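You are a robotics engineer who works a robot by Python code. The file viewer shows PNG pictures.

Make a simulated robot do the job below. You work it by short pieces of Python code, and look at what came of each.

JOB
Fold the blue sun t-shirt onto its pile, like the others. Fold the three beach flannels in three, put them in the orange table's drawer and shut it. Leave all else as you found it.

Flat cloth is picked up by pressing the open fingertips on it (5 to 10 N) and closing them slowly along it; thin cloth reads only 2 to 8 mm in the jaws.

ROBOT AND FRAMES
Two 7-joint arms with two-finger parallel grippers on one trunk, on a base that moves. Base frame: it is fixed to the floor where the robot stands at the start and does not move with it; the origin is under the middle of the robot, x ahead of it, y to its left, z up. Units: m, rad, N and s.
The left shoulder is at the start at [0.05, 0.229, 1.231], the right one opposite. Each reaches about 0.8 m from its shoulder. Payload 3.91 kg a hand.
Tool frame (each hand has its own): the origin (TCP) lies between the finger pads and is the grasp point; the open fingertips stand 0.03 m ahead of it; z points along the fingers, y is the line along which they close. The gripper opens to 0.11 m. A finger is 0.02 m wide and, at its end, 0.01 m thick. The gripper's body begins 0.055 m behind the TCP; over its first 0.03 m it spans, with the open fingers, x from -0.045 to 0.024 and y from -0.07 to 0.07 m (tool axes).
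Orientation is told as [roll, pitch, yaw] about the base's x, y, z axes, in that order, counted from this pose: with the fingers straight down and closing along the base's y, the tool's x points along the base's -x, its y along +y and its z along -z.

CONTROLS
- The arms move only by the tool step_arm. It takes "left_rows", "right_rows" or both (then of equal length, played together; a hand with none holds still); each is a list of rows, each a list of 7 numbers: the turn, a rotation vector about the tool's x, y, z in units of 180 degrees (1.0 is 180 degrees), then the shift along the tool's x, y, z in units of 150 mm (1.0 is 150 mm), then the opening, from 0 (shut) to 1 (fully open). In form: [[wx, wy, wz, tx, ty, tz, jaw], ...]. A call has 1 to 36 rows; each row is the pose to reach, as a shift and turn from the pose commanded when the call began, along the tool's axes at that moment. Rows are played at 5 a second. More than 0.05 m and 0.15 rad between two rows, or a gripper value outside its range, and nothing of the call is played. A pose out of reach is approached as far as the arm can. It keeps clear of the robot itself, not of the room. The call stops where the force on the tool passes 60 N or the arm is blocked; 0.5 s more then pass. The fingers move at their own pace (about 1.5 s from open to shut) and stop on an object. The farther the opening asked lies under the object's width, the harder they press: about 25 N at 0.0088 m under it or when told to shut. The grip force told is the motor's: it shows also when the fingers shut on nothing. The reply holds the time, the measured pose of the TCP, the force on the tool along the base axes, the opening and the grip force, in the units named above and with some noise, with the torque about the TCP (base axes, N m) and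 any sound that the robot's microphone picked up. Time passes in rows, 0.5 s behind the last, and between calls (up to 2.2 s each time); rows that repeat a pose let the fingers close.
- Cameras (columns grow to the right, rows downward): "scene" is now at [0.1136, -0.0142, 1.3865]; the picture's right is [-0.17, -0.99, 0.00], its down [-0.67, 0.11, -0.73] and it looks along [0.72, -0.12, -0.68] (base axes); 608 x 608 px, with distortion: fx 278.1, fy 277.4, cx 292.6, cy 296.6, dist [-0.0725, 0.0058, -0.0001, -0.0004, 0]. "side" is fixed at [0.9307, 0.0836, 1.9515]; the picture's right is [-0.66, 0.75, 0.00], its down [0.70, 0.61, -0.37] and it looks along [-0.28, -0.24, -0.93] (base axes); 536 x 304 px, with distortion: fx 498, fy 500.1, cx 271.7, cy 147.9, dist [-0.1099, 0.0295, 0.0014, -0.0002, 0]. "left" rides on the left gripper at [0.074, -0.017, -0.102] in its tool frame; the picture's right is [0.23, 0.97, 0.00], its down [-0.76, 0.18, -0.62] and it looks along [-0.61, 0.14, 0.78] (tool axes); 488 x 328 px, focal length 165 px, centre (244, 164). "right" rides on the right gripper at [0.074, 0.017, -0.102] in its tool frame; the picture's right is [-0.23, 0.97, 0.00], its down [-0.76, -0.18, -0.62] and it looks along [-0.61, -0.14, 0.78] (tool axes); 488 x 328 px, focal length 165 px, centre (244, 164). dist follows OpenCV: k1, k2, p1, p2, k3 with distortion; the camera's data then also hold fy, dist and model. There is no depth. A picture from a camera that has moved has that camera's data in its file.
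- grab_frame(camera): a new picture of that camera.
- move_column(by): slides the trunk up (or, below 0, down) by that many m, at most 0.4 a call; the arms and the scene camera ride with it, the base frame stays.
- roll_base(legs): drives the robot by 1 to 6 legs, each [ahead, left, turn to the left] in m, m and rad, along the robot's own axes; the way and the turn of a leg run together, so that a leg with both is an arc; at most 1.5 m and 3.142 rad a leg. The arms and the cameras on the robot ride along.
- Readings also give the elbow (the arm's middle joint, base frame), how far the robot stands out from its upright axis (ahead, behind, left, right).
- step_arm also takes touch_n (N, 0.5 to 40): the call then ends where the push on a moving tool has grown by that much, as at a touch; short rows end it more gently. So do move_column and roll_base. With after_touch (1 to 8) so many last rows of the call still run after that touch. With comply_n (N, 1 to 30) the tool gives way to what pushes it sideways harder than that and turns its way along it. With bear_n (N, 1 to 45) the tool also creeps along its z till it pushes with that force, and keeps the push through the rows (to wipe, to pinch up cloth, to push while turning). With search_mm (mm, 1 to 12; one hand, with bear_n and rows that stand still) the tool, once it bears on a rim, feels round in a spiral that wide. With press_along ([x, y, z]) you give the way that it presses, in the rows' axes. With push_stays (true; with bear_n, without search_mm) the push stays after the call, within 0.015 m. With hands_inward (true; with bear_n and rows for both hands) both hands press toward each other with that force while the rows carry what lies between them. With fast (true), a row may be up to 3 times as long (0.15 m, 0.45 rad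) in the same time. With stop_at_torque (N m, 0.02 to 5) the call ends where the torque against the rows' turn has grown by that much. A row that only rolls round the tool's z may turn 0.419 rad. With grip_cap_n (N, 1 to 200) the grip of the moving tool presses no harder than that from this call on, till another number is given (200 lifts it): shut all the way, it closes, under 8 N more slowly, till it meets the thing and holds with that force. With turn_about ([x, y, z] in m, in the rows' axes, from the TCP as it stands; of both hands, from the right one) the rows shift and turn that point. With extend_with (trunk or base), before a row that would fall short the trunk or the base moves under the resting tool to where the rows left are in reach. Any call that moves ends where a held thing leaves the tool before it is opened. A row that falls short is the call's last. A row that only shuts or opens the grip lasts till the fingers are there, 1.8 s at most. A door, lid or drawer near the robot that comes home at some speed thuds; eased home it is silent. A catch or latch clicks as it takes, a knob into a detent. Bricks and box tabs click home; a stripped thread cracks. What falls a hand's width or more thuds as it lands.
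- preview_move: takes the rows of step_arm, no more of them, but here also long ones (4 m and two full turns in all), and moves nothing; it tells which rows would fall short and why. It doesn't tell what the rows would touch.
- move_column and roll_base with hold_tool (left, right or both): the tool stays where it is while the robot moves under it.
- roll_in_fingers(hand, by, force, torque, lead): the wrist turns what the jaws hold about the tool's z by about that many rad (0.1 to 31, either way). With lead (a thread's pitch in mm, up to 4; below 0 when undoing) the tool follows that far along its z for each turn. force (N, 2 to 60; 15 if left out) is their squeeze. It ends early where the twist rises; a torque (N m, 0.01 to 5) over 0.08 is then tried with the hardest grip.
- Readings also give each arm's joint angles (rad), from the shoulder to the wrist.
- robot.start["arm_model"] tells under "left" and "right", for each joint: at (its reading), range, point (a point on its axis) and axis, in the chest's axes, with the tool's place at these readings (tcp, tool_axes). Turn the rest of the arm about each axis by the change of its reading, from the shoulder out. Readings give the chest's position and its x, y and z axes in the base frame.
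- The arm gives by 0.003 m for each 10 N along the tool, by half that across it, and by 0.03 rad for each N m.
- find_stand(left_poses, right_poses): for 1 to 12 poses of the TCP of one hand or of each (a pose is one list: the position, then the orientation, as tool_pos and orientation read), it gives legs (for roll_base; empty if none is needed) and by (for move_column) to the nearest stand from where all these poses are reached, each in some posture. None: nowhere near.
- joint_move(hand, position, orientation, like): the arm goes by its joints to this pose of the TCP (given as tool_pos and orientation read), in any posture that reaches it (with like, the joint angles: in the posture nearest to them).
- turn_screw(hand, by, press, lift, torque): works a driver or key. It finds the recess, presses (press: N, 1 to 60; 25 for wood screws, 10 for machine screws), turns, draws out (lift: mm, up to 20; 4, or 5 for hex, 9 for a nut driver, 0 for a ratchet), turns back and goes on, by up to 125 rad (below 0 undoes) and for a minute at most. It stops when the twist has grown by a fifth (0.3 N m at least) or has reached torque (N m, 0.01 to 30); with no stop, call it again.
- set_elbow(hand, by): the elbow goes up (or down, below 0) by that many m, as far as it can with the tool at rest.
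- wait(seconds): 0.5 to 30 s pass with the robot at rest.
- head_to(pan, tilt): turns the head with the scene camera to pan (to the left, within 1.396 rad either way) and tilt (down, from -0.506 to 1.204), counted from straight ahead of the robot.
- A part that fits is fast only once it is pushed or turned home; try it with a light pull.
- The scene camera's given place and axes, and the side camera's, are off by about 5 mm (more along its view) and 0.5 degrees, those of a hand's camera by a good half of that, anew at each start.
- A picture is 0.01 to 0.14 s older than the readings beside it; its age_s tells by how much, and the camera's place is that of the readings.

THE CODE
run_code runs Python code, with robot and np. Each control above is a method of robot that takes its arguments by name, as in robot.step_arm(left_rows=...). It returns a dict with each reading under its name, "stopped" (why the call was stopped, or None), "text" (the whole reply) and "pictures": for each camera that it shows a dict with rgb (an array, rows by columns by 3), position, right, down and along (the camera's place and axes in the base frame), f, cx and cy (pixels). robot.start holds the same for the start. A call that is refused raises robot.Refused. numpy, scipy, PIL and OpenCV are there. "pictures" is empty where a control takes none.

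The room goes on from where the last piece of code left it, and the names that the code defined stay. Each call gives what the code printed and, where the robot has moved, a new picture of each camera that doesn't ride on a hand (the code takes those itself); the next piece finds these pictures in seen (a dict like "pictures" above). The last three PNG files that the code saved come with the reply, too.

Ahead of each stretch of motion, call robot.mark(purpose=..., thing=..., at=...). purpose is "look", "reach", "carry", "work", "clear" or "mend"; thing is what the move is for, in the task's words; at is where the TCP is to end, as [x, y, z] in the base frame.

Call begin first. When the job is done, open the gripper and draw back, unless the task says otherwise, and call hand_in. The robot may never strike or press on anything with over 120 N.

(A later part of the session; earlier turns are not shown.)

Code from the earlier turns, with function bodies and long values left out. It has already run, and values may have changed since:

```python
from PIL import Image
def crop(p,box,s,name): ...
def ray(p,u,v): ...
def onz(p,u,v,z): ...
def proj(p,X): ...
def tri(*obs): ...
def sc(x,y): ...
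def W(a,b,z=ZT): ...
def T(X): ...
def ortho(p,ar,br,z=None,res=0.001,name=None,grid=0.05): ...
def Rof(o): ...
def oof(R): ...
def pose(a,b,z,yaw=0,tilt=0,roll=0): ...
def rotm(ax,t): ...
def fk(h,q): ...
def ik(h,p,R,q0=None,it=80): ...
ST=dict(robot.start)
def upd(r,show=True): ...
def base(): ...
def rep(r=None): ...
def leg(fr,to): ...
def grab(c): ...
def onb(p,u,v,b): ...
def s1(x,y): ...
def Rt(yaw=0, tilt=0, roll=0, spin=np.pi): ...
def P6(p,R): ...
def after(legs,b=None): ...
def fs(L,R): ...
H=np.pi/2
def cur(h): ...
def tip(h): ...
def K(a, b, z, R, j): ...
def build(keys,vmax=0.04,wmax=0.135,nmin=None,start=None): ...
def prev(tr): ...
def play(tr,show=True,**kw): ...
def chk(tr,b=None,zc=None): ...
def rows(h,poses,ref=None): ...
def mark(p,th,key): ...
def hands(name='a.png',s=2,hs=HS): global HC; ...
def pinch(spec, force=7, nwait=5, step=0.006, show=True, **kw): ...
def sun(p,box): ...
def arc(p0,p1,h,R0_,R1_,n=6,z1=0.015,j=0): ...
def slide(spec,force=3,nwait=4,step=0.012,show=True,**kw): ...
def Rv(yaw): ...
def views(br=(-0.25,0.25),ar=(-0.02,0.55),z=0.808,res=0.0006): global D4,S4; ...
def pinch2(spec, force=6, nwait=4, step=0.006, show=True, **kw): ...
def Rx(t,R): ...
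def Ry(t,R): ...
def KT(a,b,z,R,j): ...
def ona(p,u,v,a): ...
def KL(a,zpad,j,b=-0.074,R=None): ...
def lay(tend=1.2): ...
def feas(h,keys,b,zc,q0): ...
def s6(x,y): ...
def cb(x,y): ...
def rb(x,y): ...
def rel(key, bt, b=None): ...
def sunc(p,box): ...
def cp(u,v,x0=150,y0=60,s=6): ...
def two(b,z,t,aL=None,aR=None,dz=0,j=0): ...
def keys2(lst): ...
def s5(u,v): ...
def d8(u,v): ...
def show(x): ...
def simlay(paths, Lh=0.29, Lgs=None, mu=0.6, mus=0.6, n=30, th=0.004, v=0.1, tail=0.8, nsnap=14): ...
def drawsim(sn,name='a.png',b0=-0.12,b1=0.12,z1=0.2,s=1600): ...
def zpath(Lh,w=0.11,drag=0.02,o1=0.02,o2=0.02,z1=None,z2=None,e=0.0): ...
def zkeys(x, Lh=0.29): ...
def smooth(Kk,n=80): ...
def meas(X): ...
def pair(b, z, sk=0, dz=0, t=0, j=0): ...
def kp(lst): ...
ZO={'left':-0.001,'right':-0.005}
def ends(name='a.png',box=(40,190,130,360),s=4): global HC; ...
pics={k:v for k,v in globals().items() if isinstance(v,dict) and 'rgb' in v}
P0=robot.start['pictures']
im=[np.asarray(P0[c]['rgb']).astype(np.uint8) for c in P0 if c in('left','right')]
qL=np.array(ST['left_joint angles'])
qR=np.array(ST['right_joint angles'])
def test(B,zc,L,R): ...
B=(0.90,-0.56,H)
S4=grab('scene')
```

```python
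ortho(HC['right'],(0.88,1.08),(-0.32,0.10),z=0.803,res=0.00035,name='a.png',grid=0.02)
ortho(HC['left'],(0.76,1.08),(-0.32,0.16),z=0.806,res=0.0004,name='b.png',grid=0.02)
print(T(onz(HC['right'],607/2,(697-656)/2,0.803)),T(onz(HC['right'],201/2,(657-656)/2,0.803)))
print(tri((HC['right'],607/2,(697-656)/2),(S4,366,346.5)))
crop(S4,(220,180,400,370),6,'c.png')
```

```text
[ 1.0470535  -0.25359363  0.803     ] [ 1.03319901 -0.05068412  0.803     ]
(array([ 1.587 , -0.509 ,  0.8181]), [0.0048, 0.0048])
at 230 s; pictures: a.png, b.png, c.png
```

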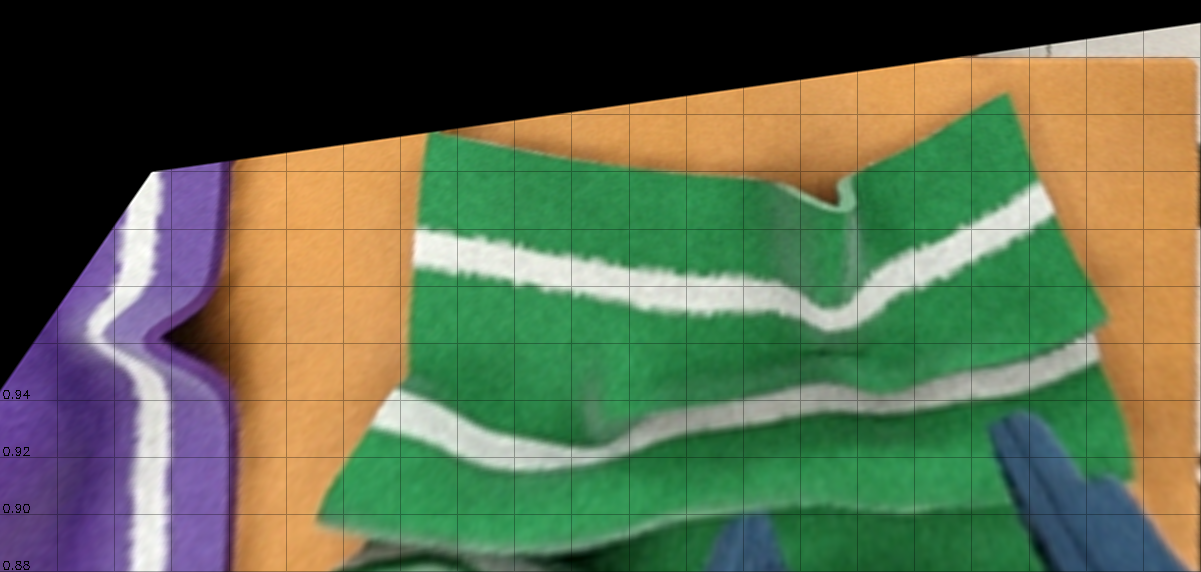

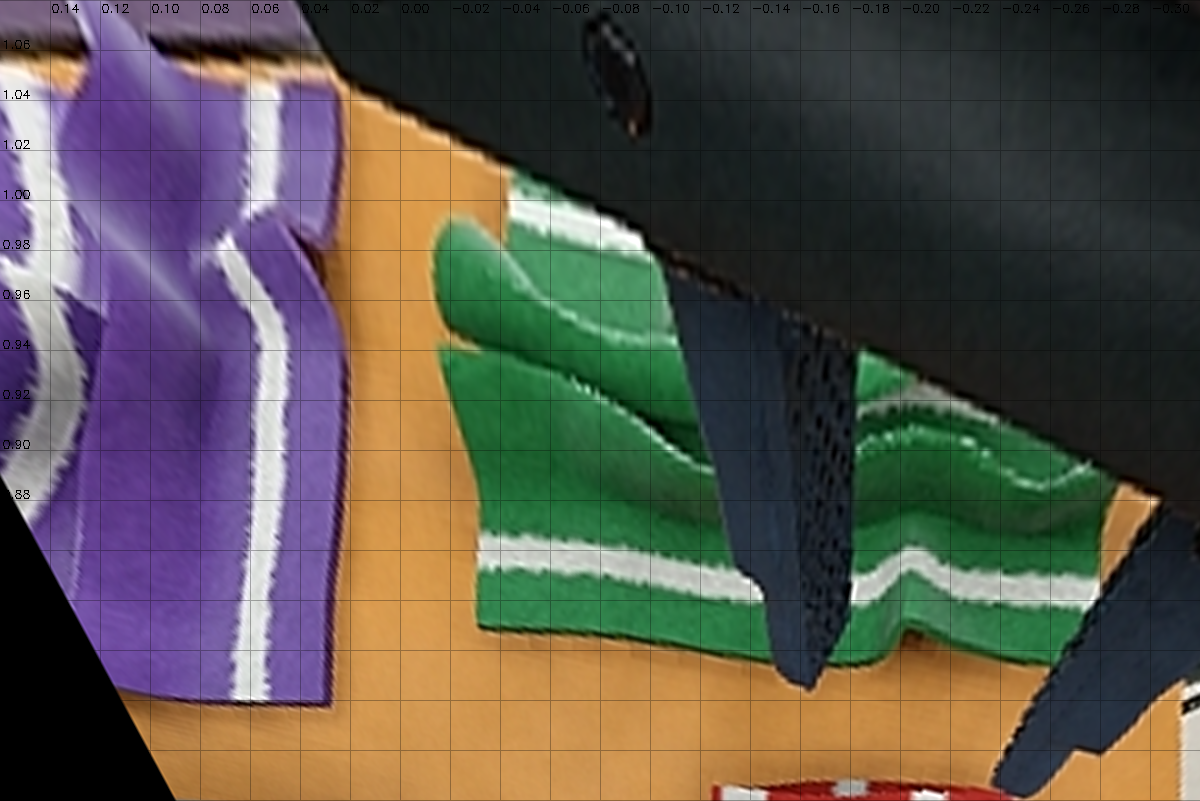

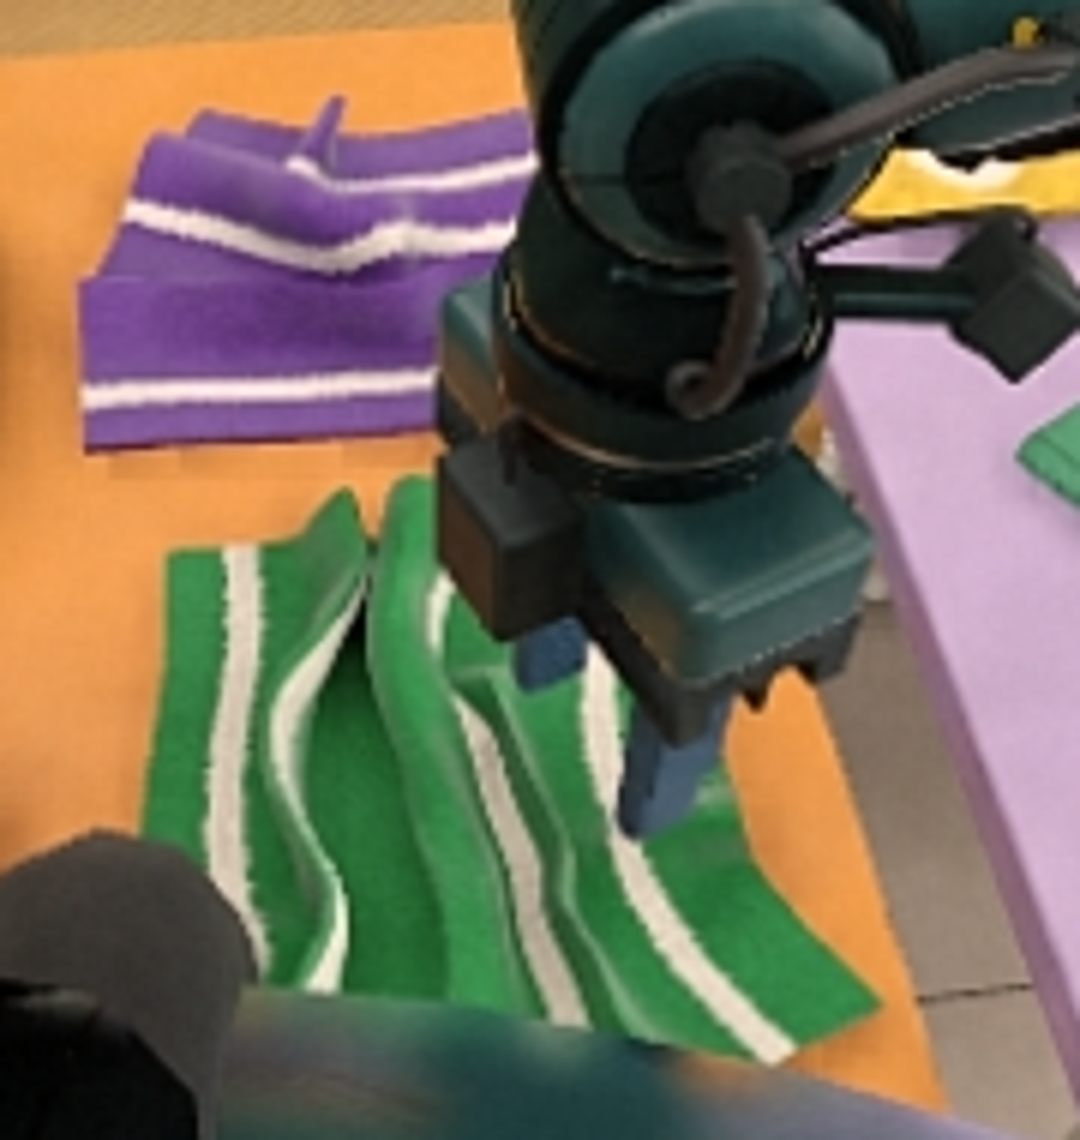

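```python
cN=np.array([1.047,-0.2536]);cF=np.array([1.033,-0.051])
def spot(c,n_in,e_in,yaw,op=0.046,dn=0.009,de=0.012):
    # outer finger dn in from the hem, de in from the side; returns the middle and the closing direction (inward)
    d=np.array([np.cos(yaw),np.sin(yaw)]);d=d*np.sign(d@n_in)
    o=c+dn*np.array(n_in)+de*np.array(e_in);return o+d*(op+0.01)/2,d
yL,yR=0.35,0.10
mL,dL=spot(cN,np.array([-0.90,-0.43]),np.array([-0.43,0.90]),yL,de=0.014)
mR,dR=spot(cF,np.array([-0.99,0.12]),np.array([-0.12,-0.99]),yR,de=0.013)
print(mL,dL,mR,dR)
ksL=[K(0.86,-0.24,0.09,Rv(0.8),0.046),K(*mL,0.04,Rv(yL),0.046)]
ksR=[K(1.0,-0.10,0.09,Rv(-0.5),0.046),K(*mR,0.04,Rv(yR),0.046)]
tr=build({'left':ksL,'right':ksR},vmax=0.035);chk(tr);prev(tr)
ksL2=ksL+[K(*mL,0.0,Rv(yL),0.046),K(0.97,-0.26,0.12,Rv(0.2),0),K(0.86,-0.225,0.26,Rv(-0.6),0),K(0.815,-0.15,0.34,Rv(-1.43),0),K(0.815,-0.284,0.195,Rv(-1.43),0),K(0.815,-0.14,0.08,Rv(-1.43),0),K(0.815,-0.22,0.02,Rx(-0.3,Rv(-1.43)),0)]
ksR2=ksR+[K(*mR,0.0,Rv(yR),0.046),K(0.98,-0.06,0.12,Rv(0.2),0),K(0.99,-0.075,0.26,Rv(-0.5),0),K(1.015,-0.15,0.34,Rv(-1.25),0),K(1.015,-0.284,0.195,Rv(-1.25),0),K(1.015,-0.14,0.08,Rv(-1.25),0),K(1.015,-0.22,0.02,Rx(-0.3,Rv(-1.25)),0)]
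tr2=build({'left':ksL2,'right':ksR2},vmax=0.035);chk(tr2);prev(tr2)
```

```text
[ 1.00657756 -0.25447114] [-0.93937271 -0.34289781] [ 0.99466988 -0.06558534] [-0.99500417 -0.09983342]
left err 0.0 at 10 wrist dist 0.328 0.456 
  qmin [ 1.61 -0.22 -1.94  1.59 -1.53  1.25  2.15] qmax [ 1.82  0.58 -1.86  2.14 -1.51  1.27  2.57]
right err 0.0 at 0 wrist dist 0.351 0.461 
  qmin [ 1.61  0.51 -1.9   1.56 -1.53  1.26  0.94] qmax [ 1.77  0.62 -1.88  2.05 -1.49  1.33  2.51]
11 rows: every row is in reach
left err 0.0002 at 29 wrist dist 0.294 0.465 
  qmin [ 1.35 -0.25 -1.95  1.54 -1.65  1.19 -0.1 ] qmax [ 1.92  0.58 -1.31  2.27 -1.18  1.93  2.57]
right err 0.0 at 38 wrist dist 0.247 0.47 
  qmin [ 1.54  0.49 -2.1   1.52 -1.58  1.2   0.83] qmax [ 2.26  0.83 -1.74  2.44 -0.99  1.72  2.77]
45 rows: every row is in reach
at 230 s; pictures: scene, side
```

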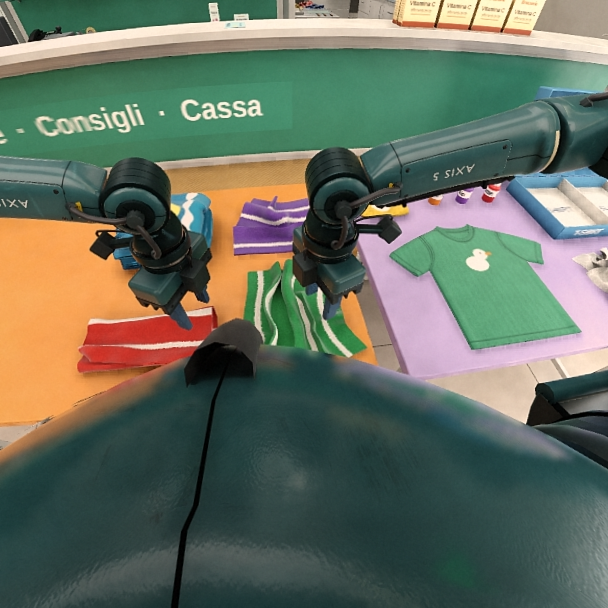

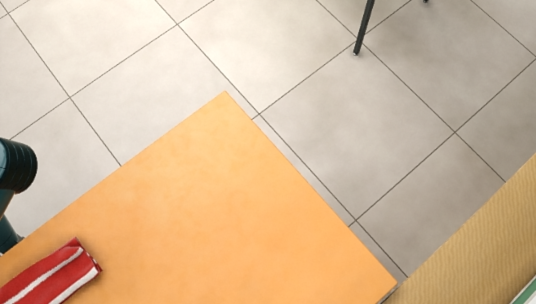

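```python
ksL=[K(0.86,-0.235,0.095,Rv(0.8),0.046),K(mL[0]-0.012,mL[1],0.06,Rv(yL+0.03),0.046),K(*mL,0.016,Rv(yL),0.046)]
ksR=[K(0.99,-0.10,0.095,Rv(-0.5),0.046),K(*mR,0.056,Rv(yR-0.03),0.046),K(*mR,0.012,Rv(yR),0.046)]
tr=build({'left':ksL,'right':ksR},vmax=0.035,nmin=[4,4,3])
mark('reach','green beach flannel',ksL[-1])
r=play(tr)
hands('a.png',2)
a=ortho(HC['left'],(0.94,1.08),(-0.32,-0.16),z=0.806,res=0.00025,grid=0.02)
b=ortho(HC['right'],(0.94,1.08),(-0.14,0.02),z=0.803,res=0.00025,grid=0.02)
Image.fromarray(np.hstack([b,a])).save('b.png')
```

```text
t 233.1 stopped None base [ 0.864 -0.557  1.567] chest z 1.15
  left [ 1.0061 -0.2549  0.8496] F [-0.3, 0.0, -0.1] w 0.0445 g 0.0 q [ 1.57 -0.24 -1.92  1.57 -1.57  1.22  2.16]
  right [ 0.9947 -0.0658  0.8458] F [-0.1, 0.1, -0.1] w 0.0445 g 0.1 q [ 1.56  0.5  -1.91  1.55 -1.58  1.22  0.94]
  > left joints allow a turn about the tool's z of: [5.061, -0.873] | right joints allow a turn about the tool's z of: [2.094, -3.84] | stops so far: 1
at 233 s; pictures: scene, side, a.png, b.png
```

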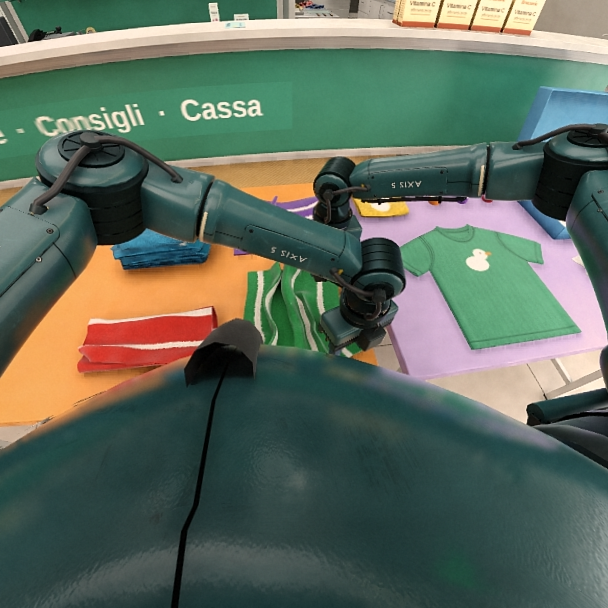

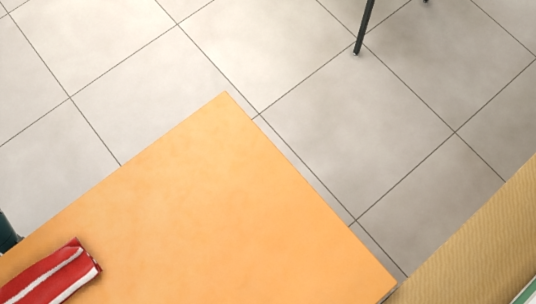

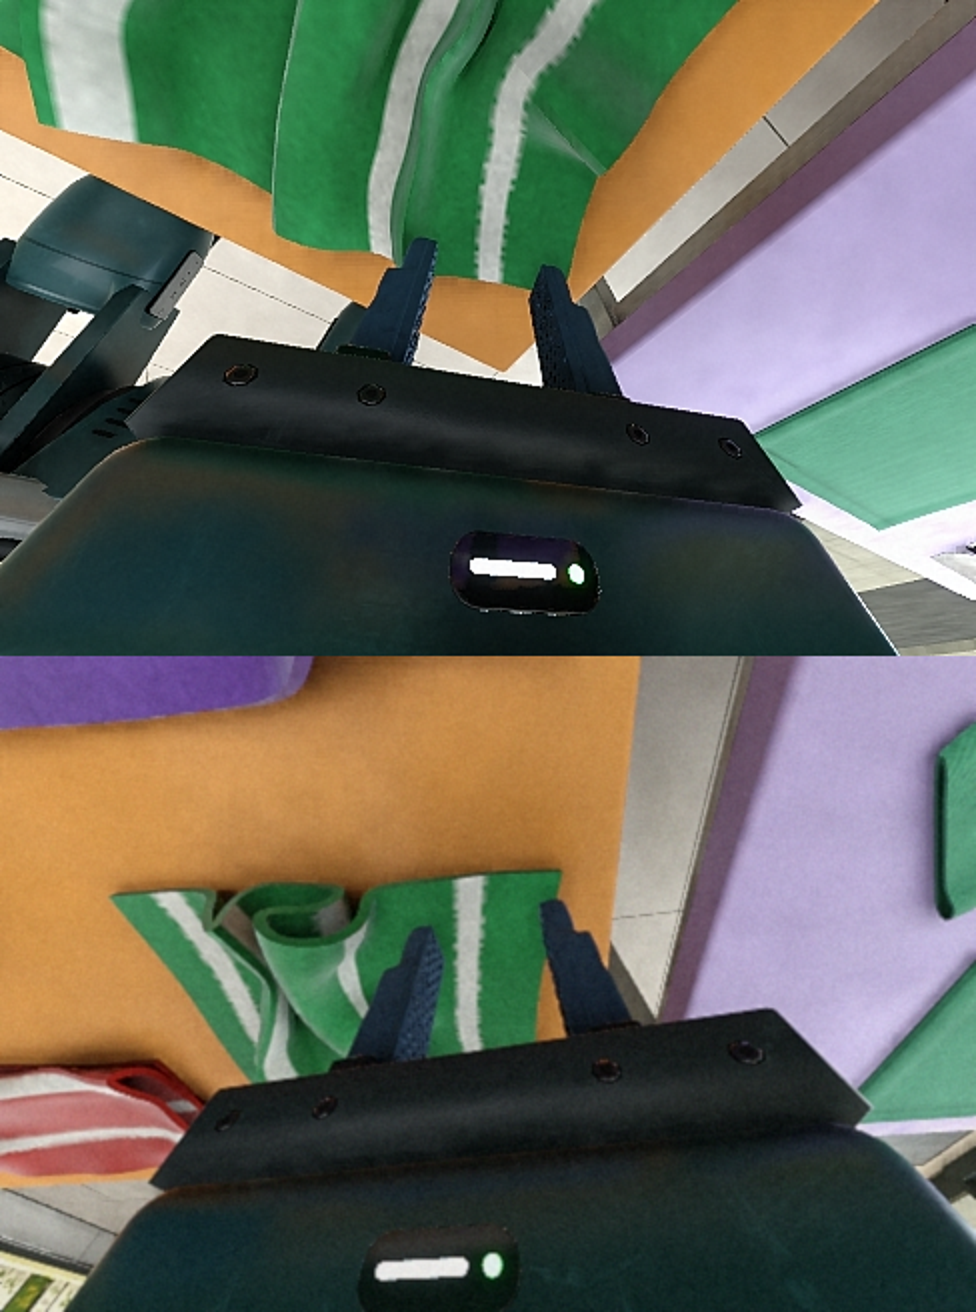

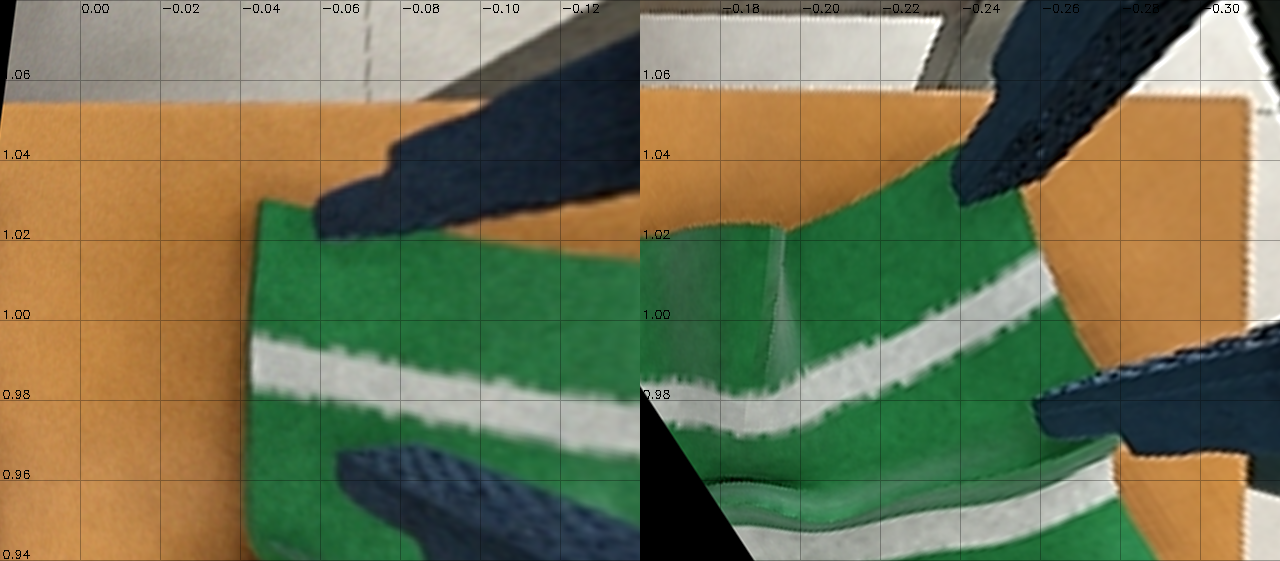

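```python
robot.mark(purpose='reach',thing='green beach flannel',at=[float(x) for x in W(0.999,-0.251,0.836)])
r=pinch2({'left':([0.0035,0.0075,-0.011],0.046,list(dL*0.012)),'right':([-0.001,0.002,-0.011],0.046,list(dR*0.012))},force=8)
ends(box=(60,190,150,340),s=5)
```

```text
t 236.2 stopped None base [ 0.864 -0.557  1.567] chest z 1.15
  left [ 1.0004 -0.2512  0.8355] F [2.3, 0.2, 8.8] w 0.0075 g 2.5 q [ 1.54 -0.22 -1.95  1.57 -1.6   1.19  2.16]
  right [ 0.9827 -0.0645  0.8296] F [2.6, 0.0, 8.0] w 0.0075 g 4.2 q [ 1.52  0.46 -1.92  1.5  -1.6   1.2   0.95]
  > left joints allow a turn about the tool's z of: [5.061, -0.873] | right joints allow a turn about the tool's z of: [1.92, -3.84] | stops so far: 1
left tip [ 1.0007 -0.2512  0.8055]
right tip [ 0.9827 -0.0643  0.7996]
at 236 s; pictures: scene, side, a.png
```

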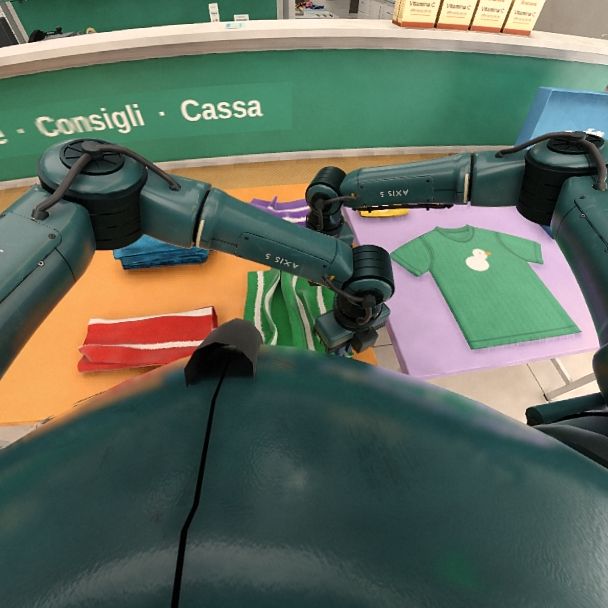

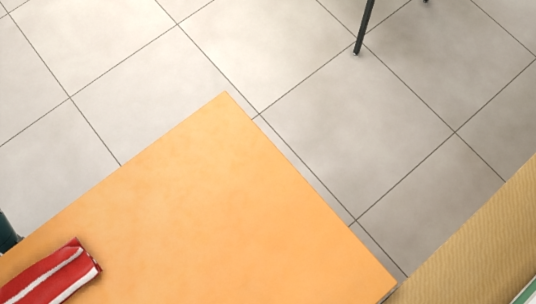

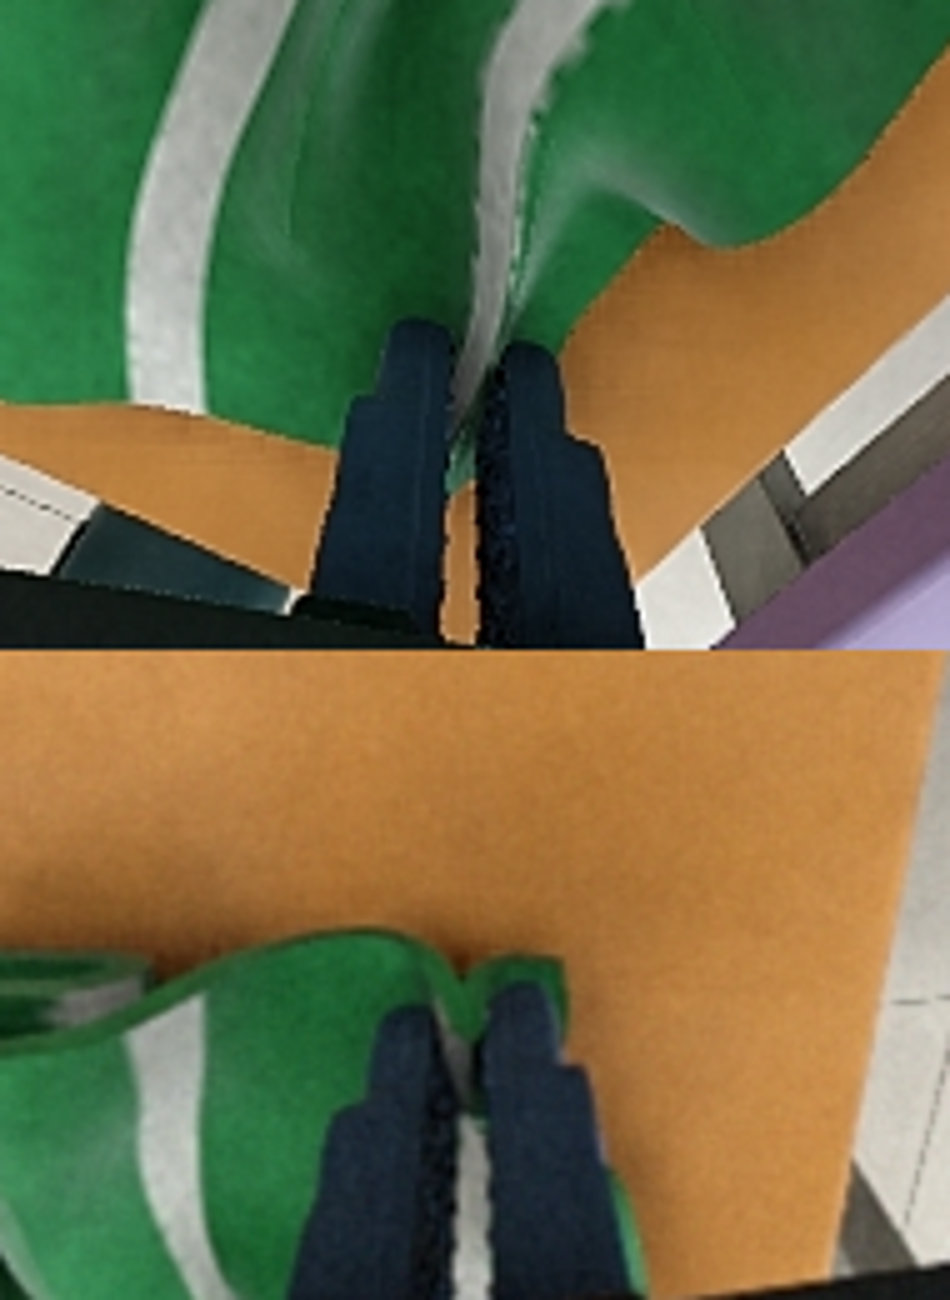

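```python
def turnk(a,b,z,th,sep,yl,yr):
    e=np.array([np.cos(th),np.sin(th)])*sep/2
    return (KT(a-e[0],b-e[1],z+ZO['left'],Rv(yl),0),KT(a+e[0],b+e[1],z+ZO['right'],Rv(yr),0))
L_=[turnk(0.982,-0.157,0.07,1.64,0.197,0.2,0.15),turnk(0.925,-0.155,0.23,1.35,0.205,-0.3,-0.02),turnk(0.908,-0.15,0.31,0.7,0.208,-1.0,-0.65),turnk(0.91,-0.145,0.325,0,0.21,-1.70,-1.33)]
ks={'left':[k[0] for k in L_],'right':[k[1] for k in L_]}
tr=build(ks,vmax=0.03,wmax=0.12,nmin=[3,6,6,7]);chk(tr);pv=prev(tr)
if 'every row' in pv['text']:
    mark('work','green beach flannel',ks['left'][-1]);r=play(tr)
```

```text
left err 0.0 at 5 wrist dist 0.377 0.452 
  qmin [ 1.59 -0.2  -1.91  1.61 -1.57  1.22 -0.34] qmax [ 1.92  0.4  -1.26  1.94 -1.14  1.95  2.11]
right err 0.0002 at 19 wrist dist 0.419 0.488 
  qmin [ 1.56  0.39 -1.89  1.43 -1.57  1.24  0.89] qmax [ 2.21  0.66 -1.7   1.76 -1.04  1.71  2.41]
23 rows: every row is in reach
t 241.3 stopped None base [ 0.864 -0.557  1.567] chest z 1.1494
  left [ 0.8057 -0.1427  1.1558] F [-0.3, 0.1, -0.4] w 0.0044 g 24.7 q [ 2.01  0.41 -1.49  1.64 -1.15  1.79 -0.41]
  right [ 1.0149 -0.1434  1.1505] F [-0.2, 0.6, -0.5] w 0.0044 g 24.6 q [ 2.19  0.66 -1.74  1.76 -1.04  1.69  2.41]
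  > left joints allow a turn about the tool's z of: [2.618, -4.014] | right joints allow a turn about the tool's z of: [1.047, -5.411] | stops so far: 1
at 241 s; pictures: scene, side
```

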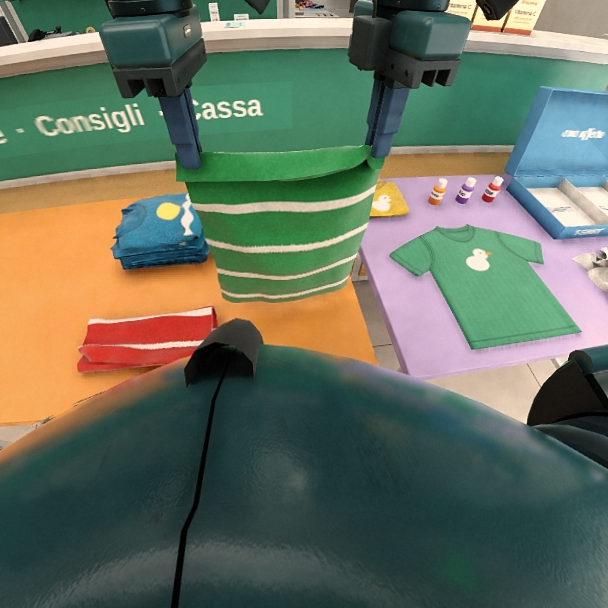

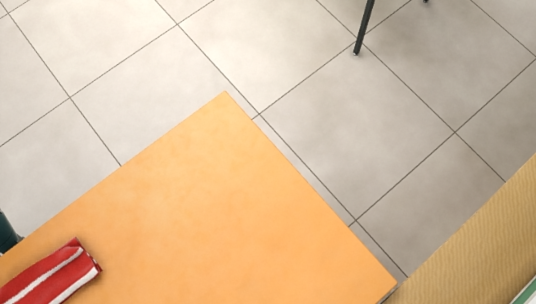

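```python
S4=grab('scene');hands('a.png',2)
crop(S4,(160,110,400,330),5,'b.png')
```

```text
at 243 s; pictures: a.png, b.png
```

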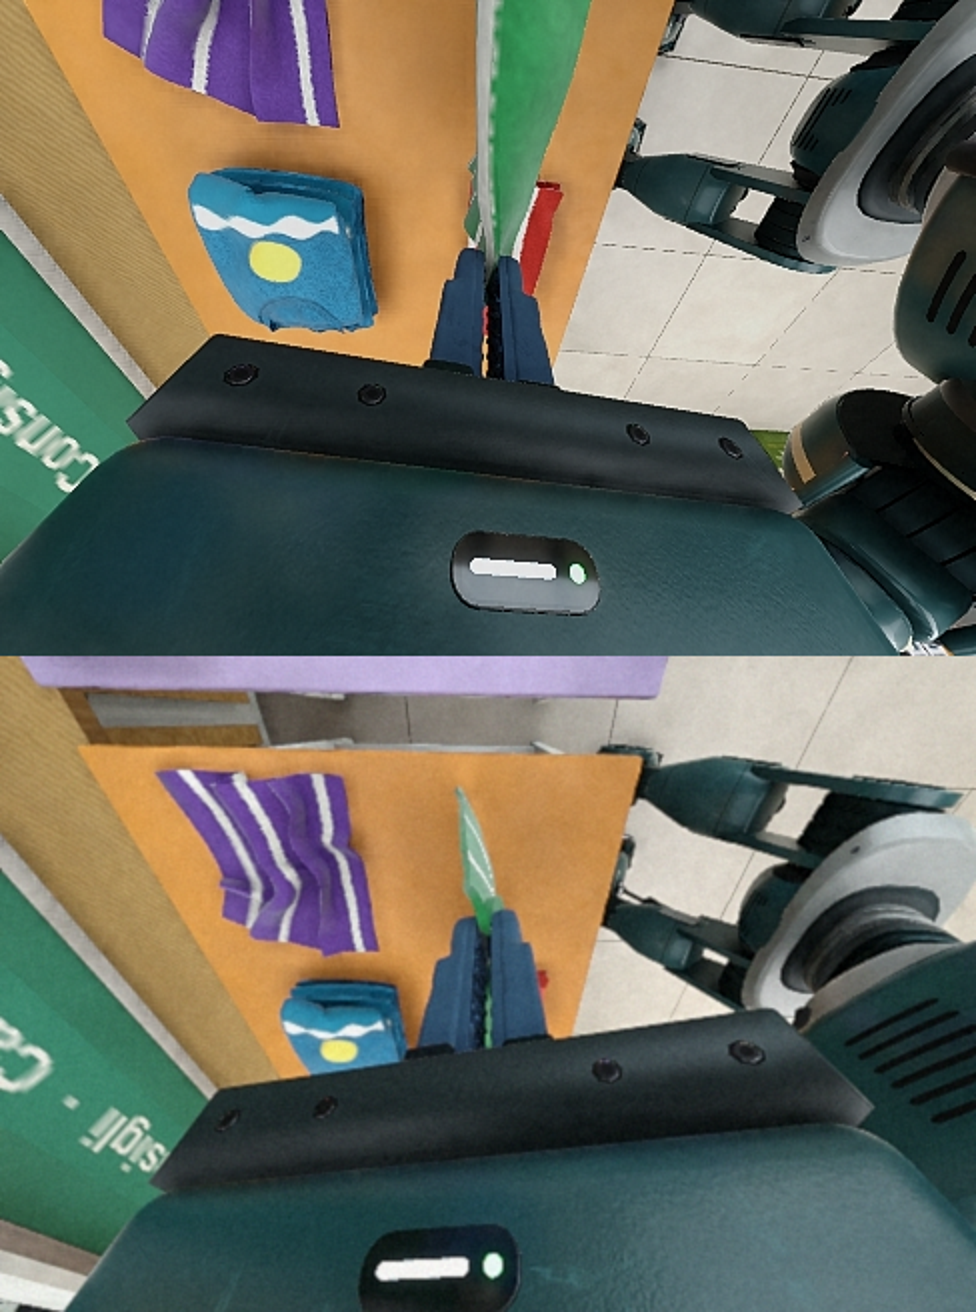

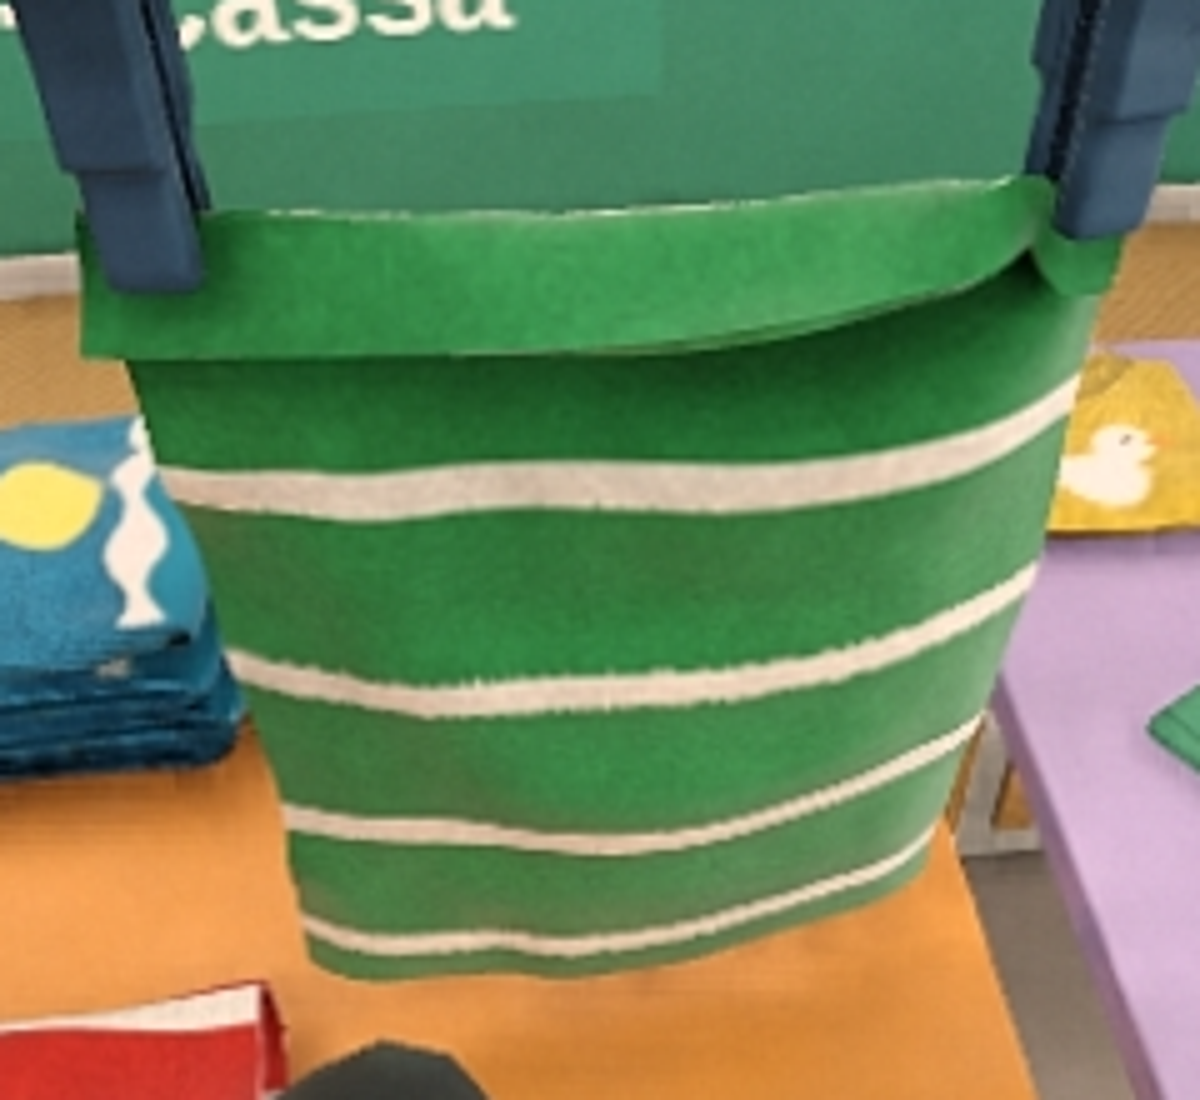

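```python
def s5(u,v): return (S4,160+u/5,110+v/5)
x=tri(s5(930,862),(HC['right'],458/2,(787-656)/2));print('BR',T(x[0]).round(4),x[1])
x=tri(s5(311,957),(HC['left'],474/2,156/2));print('BL',T(x[0]).round(4),x[1])
for b in (-0.12,-0.14,-0.16):
    print(b,[onb(*s5(*uv),b)[[0,2]].round(3).tolist() for uv in [(311,957),(380,982),(600,977),(930,862)]])
print([onb(*s5(*uv),-0.14)[[0,2]].round(3).tolist() for uv in [(160,483),(230,663),(283,817),(303,922)]])
print([onb(*s5(*uv),-0.155)[[0,2]].round(3).tolist() for uv in [(600,485),(600,693),(600,845),(600,945),(600,977)]])
print(tip('left'),tip('right'))
a=np.asarray(HC['left']['rgb'])[50:130,200:290];b=np.asarray(HC['right']['rgb'])[50:130,190:280]
Image.fromarray(np.hstack([a,b]).astype(np.uint8)).resize((180*7,80*7),Image.BICUBIC).save('a.png')
```

```text
BR [ 1.0304 -0.1115  0.8397] [0.0033, 0.0033]
BL [ 0.7851 -0.1278  0.8409] [0.0102, 0.0102]
-0.12 [[0.773, 0.832], [0.797, 0.809], [0.888, 0.796], [1.023, 0.854]]
-0.14 [[0.779, 0.86], [0.801, 0.838], [0.887, 0.826], [1.014, 0.88]]
-0.16 [[0.785, 0.887], [0.806, 0.867], [0.886, 0.856], [1.005, 0.906]]
[[0.783, 1.072], [0.786, 1.009], [0.786, 0.94], [0.78, 0.882]]
[[0.895, 1.071], [0.892, 0.998], [0.889, 0.927], [0.887, 0.869], [0.886, 0.848]]
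[ 0.80536873 -0.1427838   1.12580163] [ 1.0147852  -0.14370687  1.12050195]
at 243 s; pictures: a.png
```

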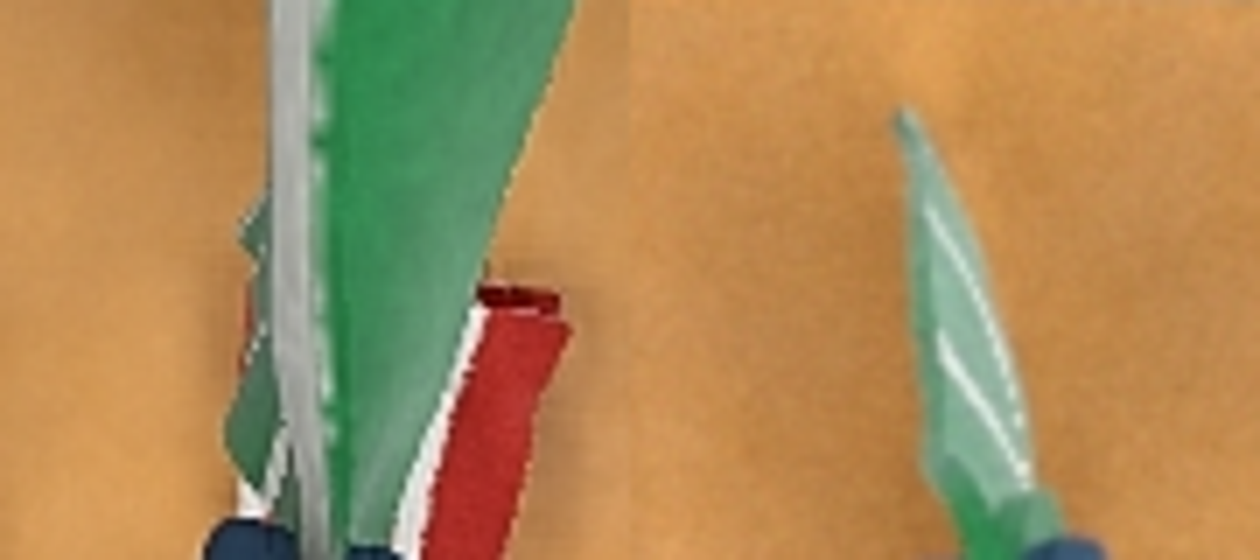

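```python
RL=Rv(-1.70);RR=Rv(-1.33);AL,AR=0.811,1.025
Lh=0.285;bf=-0.16;h0=bf+0.008
ks=kp([(h0,Lh+0.016,-0.012,0.002),(h0-0.008,Lh-0.006,-0.012,0.002),(h0-0.048,Lh-0.03,-0.008,0.002),(bf-0.111,Lh-0.095,0,0.002),(bf+0.029,Lh-0.212,0,0.002)])
tr=build(ks,vmax=0.024,nmin=[3,2,2,4,8]);chk(tr);pv=prev(tr)
if 'every row' in pv['text']:
    mark('work','green beach flannel',ks['left'][-1]);r=play(tr)
    hands('a.png',2)
    S4=grab('scene');crop(S4,(200,230,400,380),6,'b.png')
```

```text
left err 0.0001 at 2 wrist dist 0.299 0.445 
  qmin [ 1.63  0.4  -1.81  1.64 -1.56  1.35 -0.41] qmax [ 2.    0.48 -1.5   2.25 -1.16  1.78  0.07]
right err 0.0002 at 1 wrist dist 0.252 0.412 
  qmin [ 1.78  0.68 -2.02  1.8  -1.52  1.22  2.42] qmax [ 2.19  0.87 -1.75  2.42 -1.06  1.68  2.81]
21 rows: every row is in reach
t 248.0 stopped None base [ 0.864 -0.557  1.567] chest z 1.1507
  left [ 0.812  -0.1317  0.9067] F [1.3, 0.1, -0.1] w 0.0044 g 25.2 q [ 1.62  0.42 -1.81  1.78 -1.56  1.35 -0.34]
  right [ 1.0251 -0.1305  0.9015] F [-1.9, 0.1, -0.4] w 0.0044 g 25.4 q [ 1.79  0.69 -2.03  1.91 -1.52  1.21  2.5 ]
  > left joints allow a turn about the tool's z of: [2.618, -3.316] | right joints allow a turn about the tool's z of: [0.524, -5.411] | stops so far: 1
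at 248 s; pictures: scene, side, a.png, b.png
```

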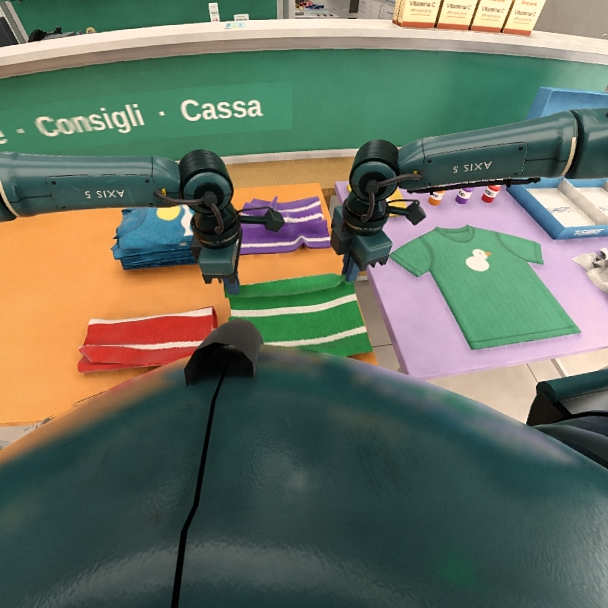

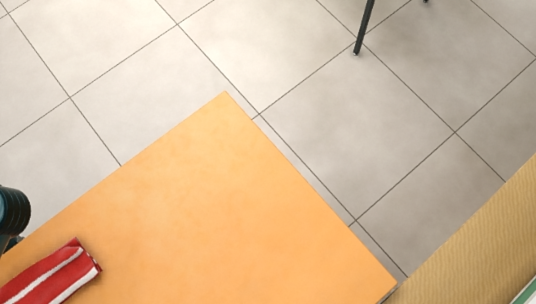

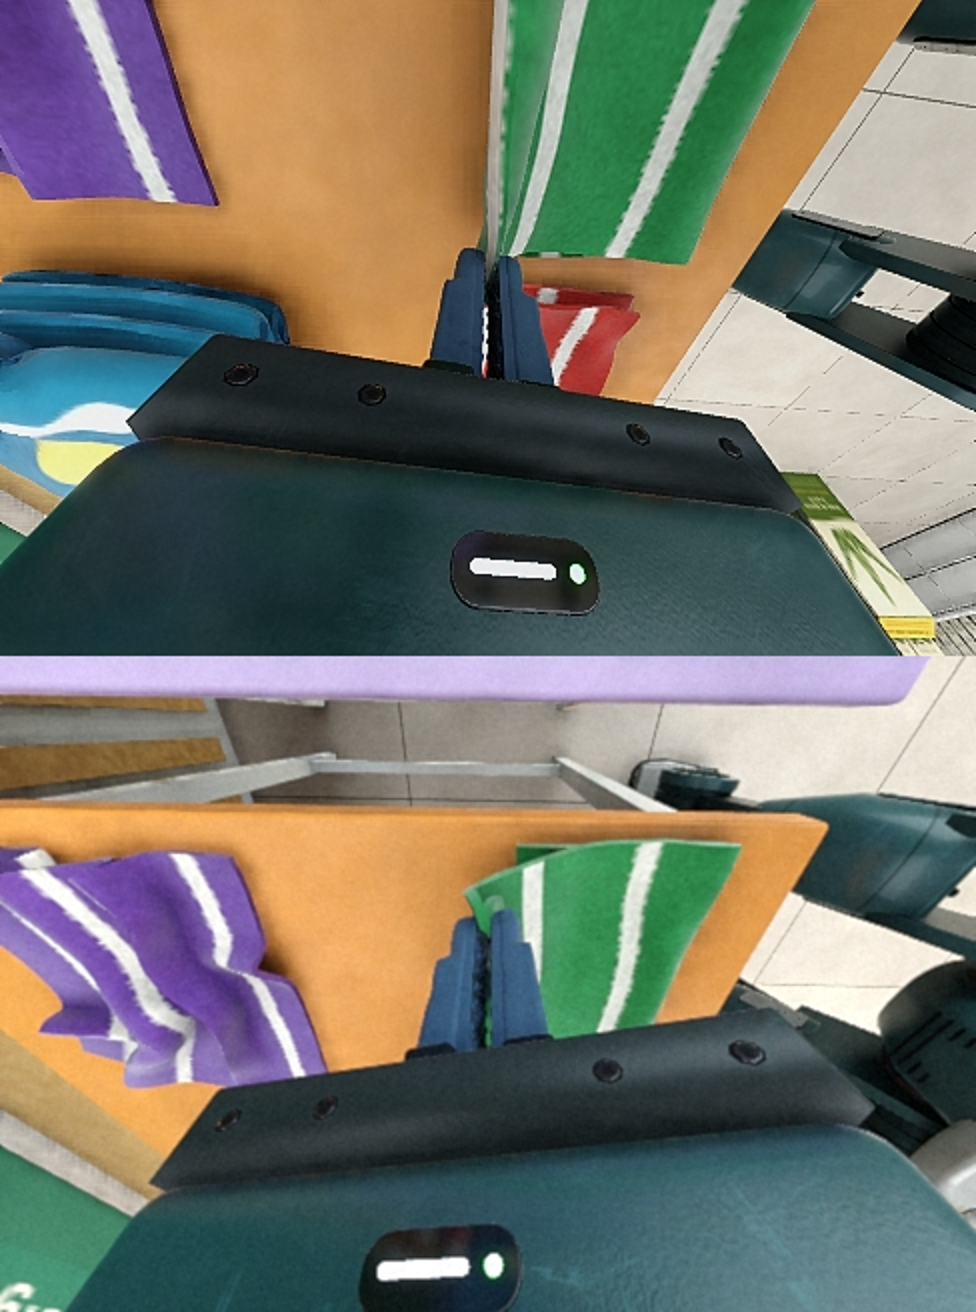

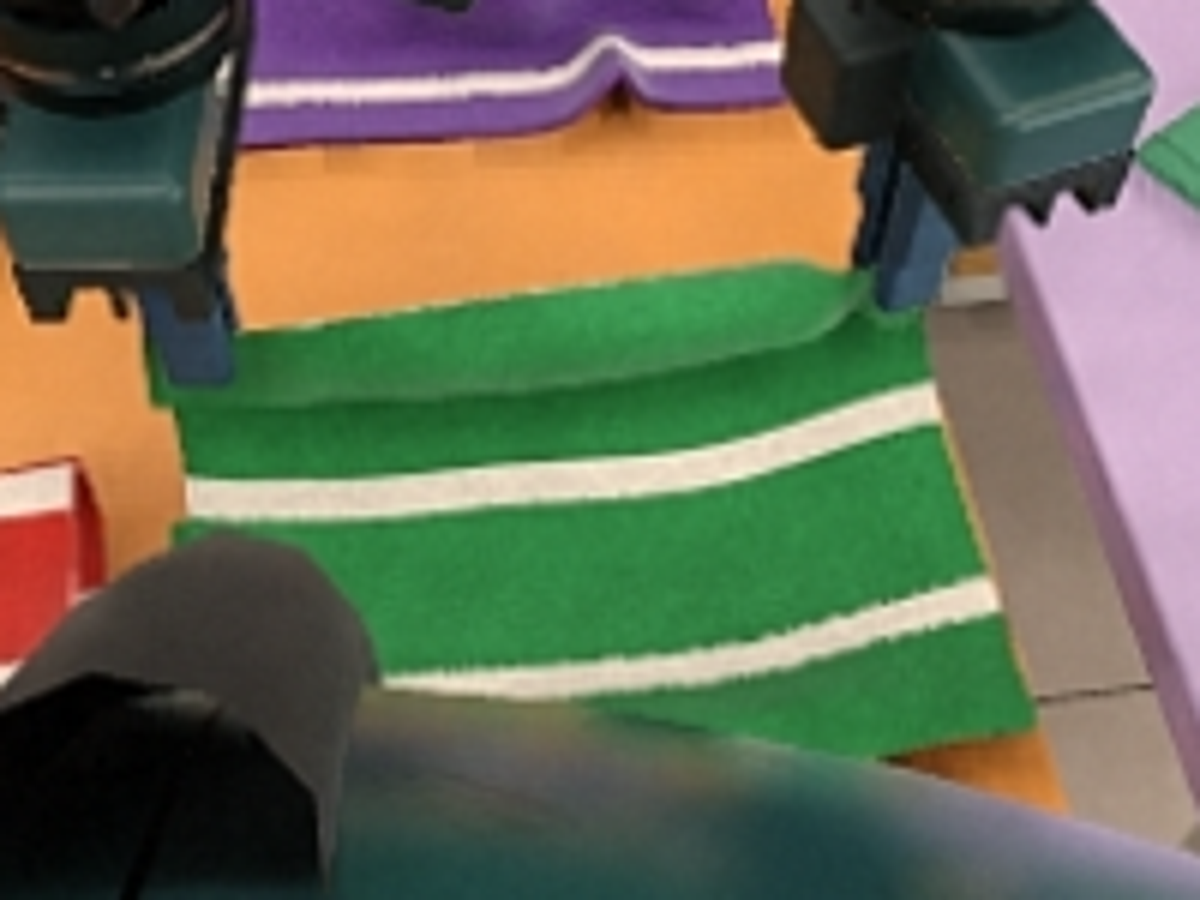

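```python
for nm,h,u,v,z in [('apex L','left',688,263,0.810),('s5 L','left',570,255,0.806),('s3 L','left',615,256,0.813),('free R','right',517,845-656,0.801),('apex R','right',741,845-656,0.806),('s3 R','right',650,842-656,0.811)]:
    print(nm,T(onz(HC[h],u/2,v/2,z)).round(4))
print('free L scene',T(onz(S4,200+172/6,230+523/6,0.806)))
crop(HC['left'],(230,100,360,150),9,'a.png');crop(HC['right'],(215,80,380,150),7,'b.png')
```

```text
apex L [ 0.7996 -0.2659  0.81  ]
s5 L [ 0.7953 -0.1877  0.806 ]
s3 L [ 0.8008 -0.2145  0.813 ]
free R [ 1.045 -0.146  0.801]
apex R [ 1.0482 -0.2727  0.806 ]
s3 R [ 1.0505 -0.2184  0.811 ]
free L scene [ 0.78071011 -0.14154671  0.806     ]
at 248 s; pictures: a.png, b.png
```

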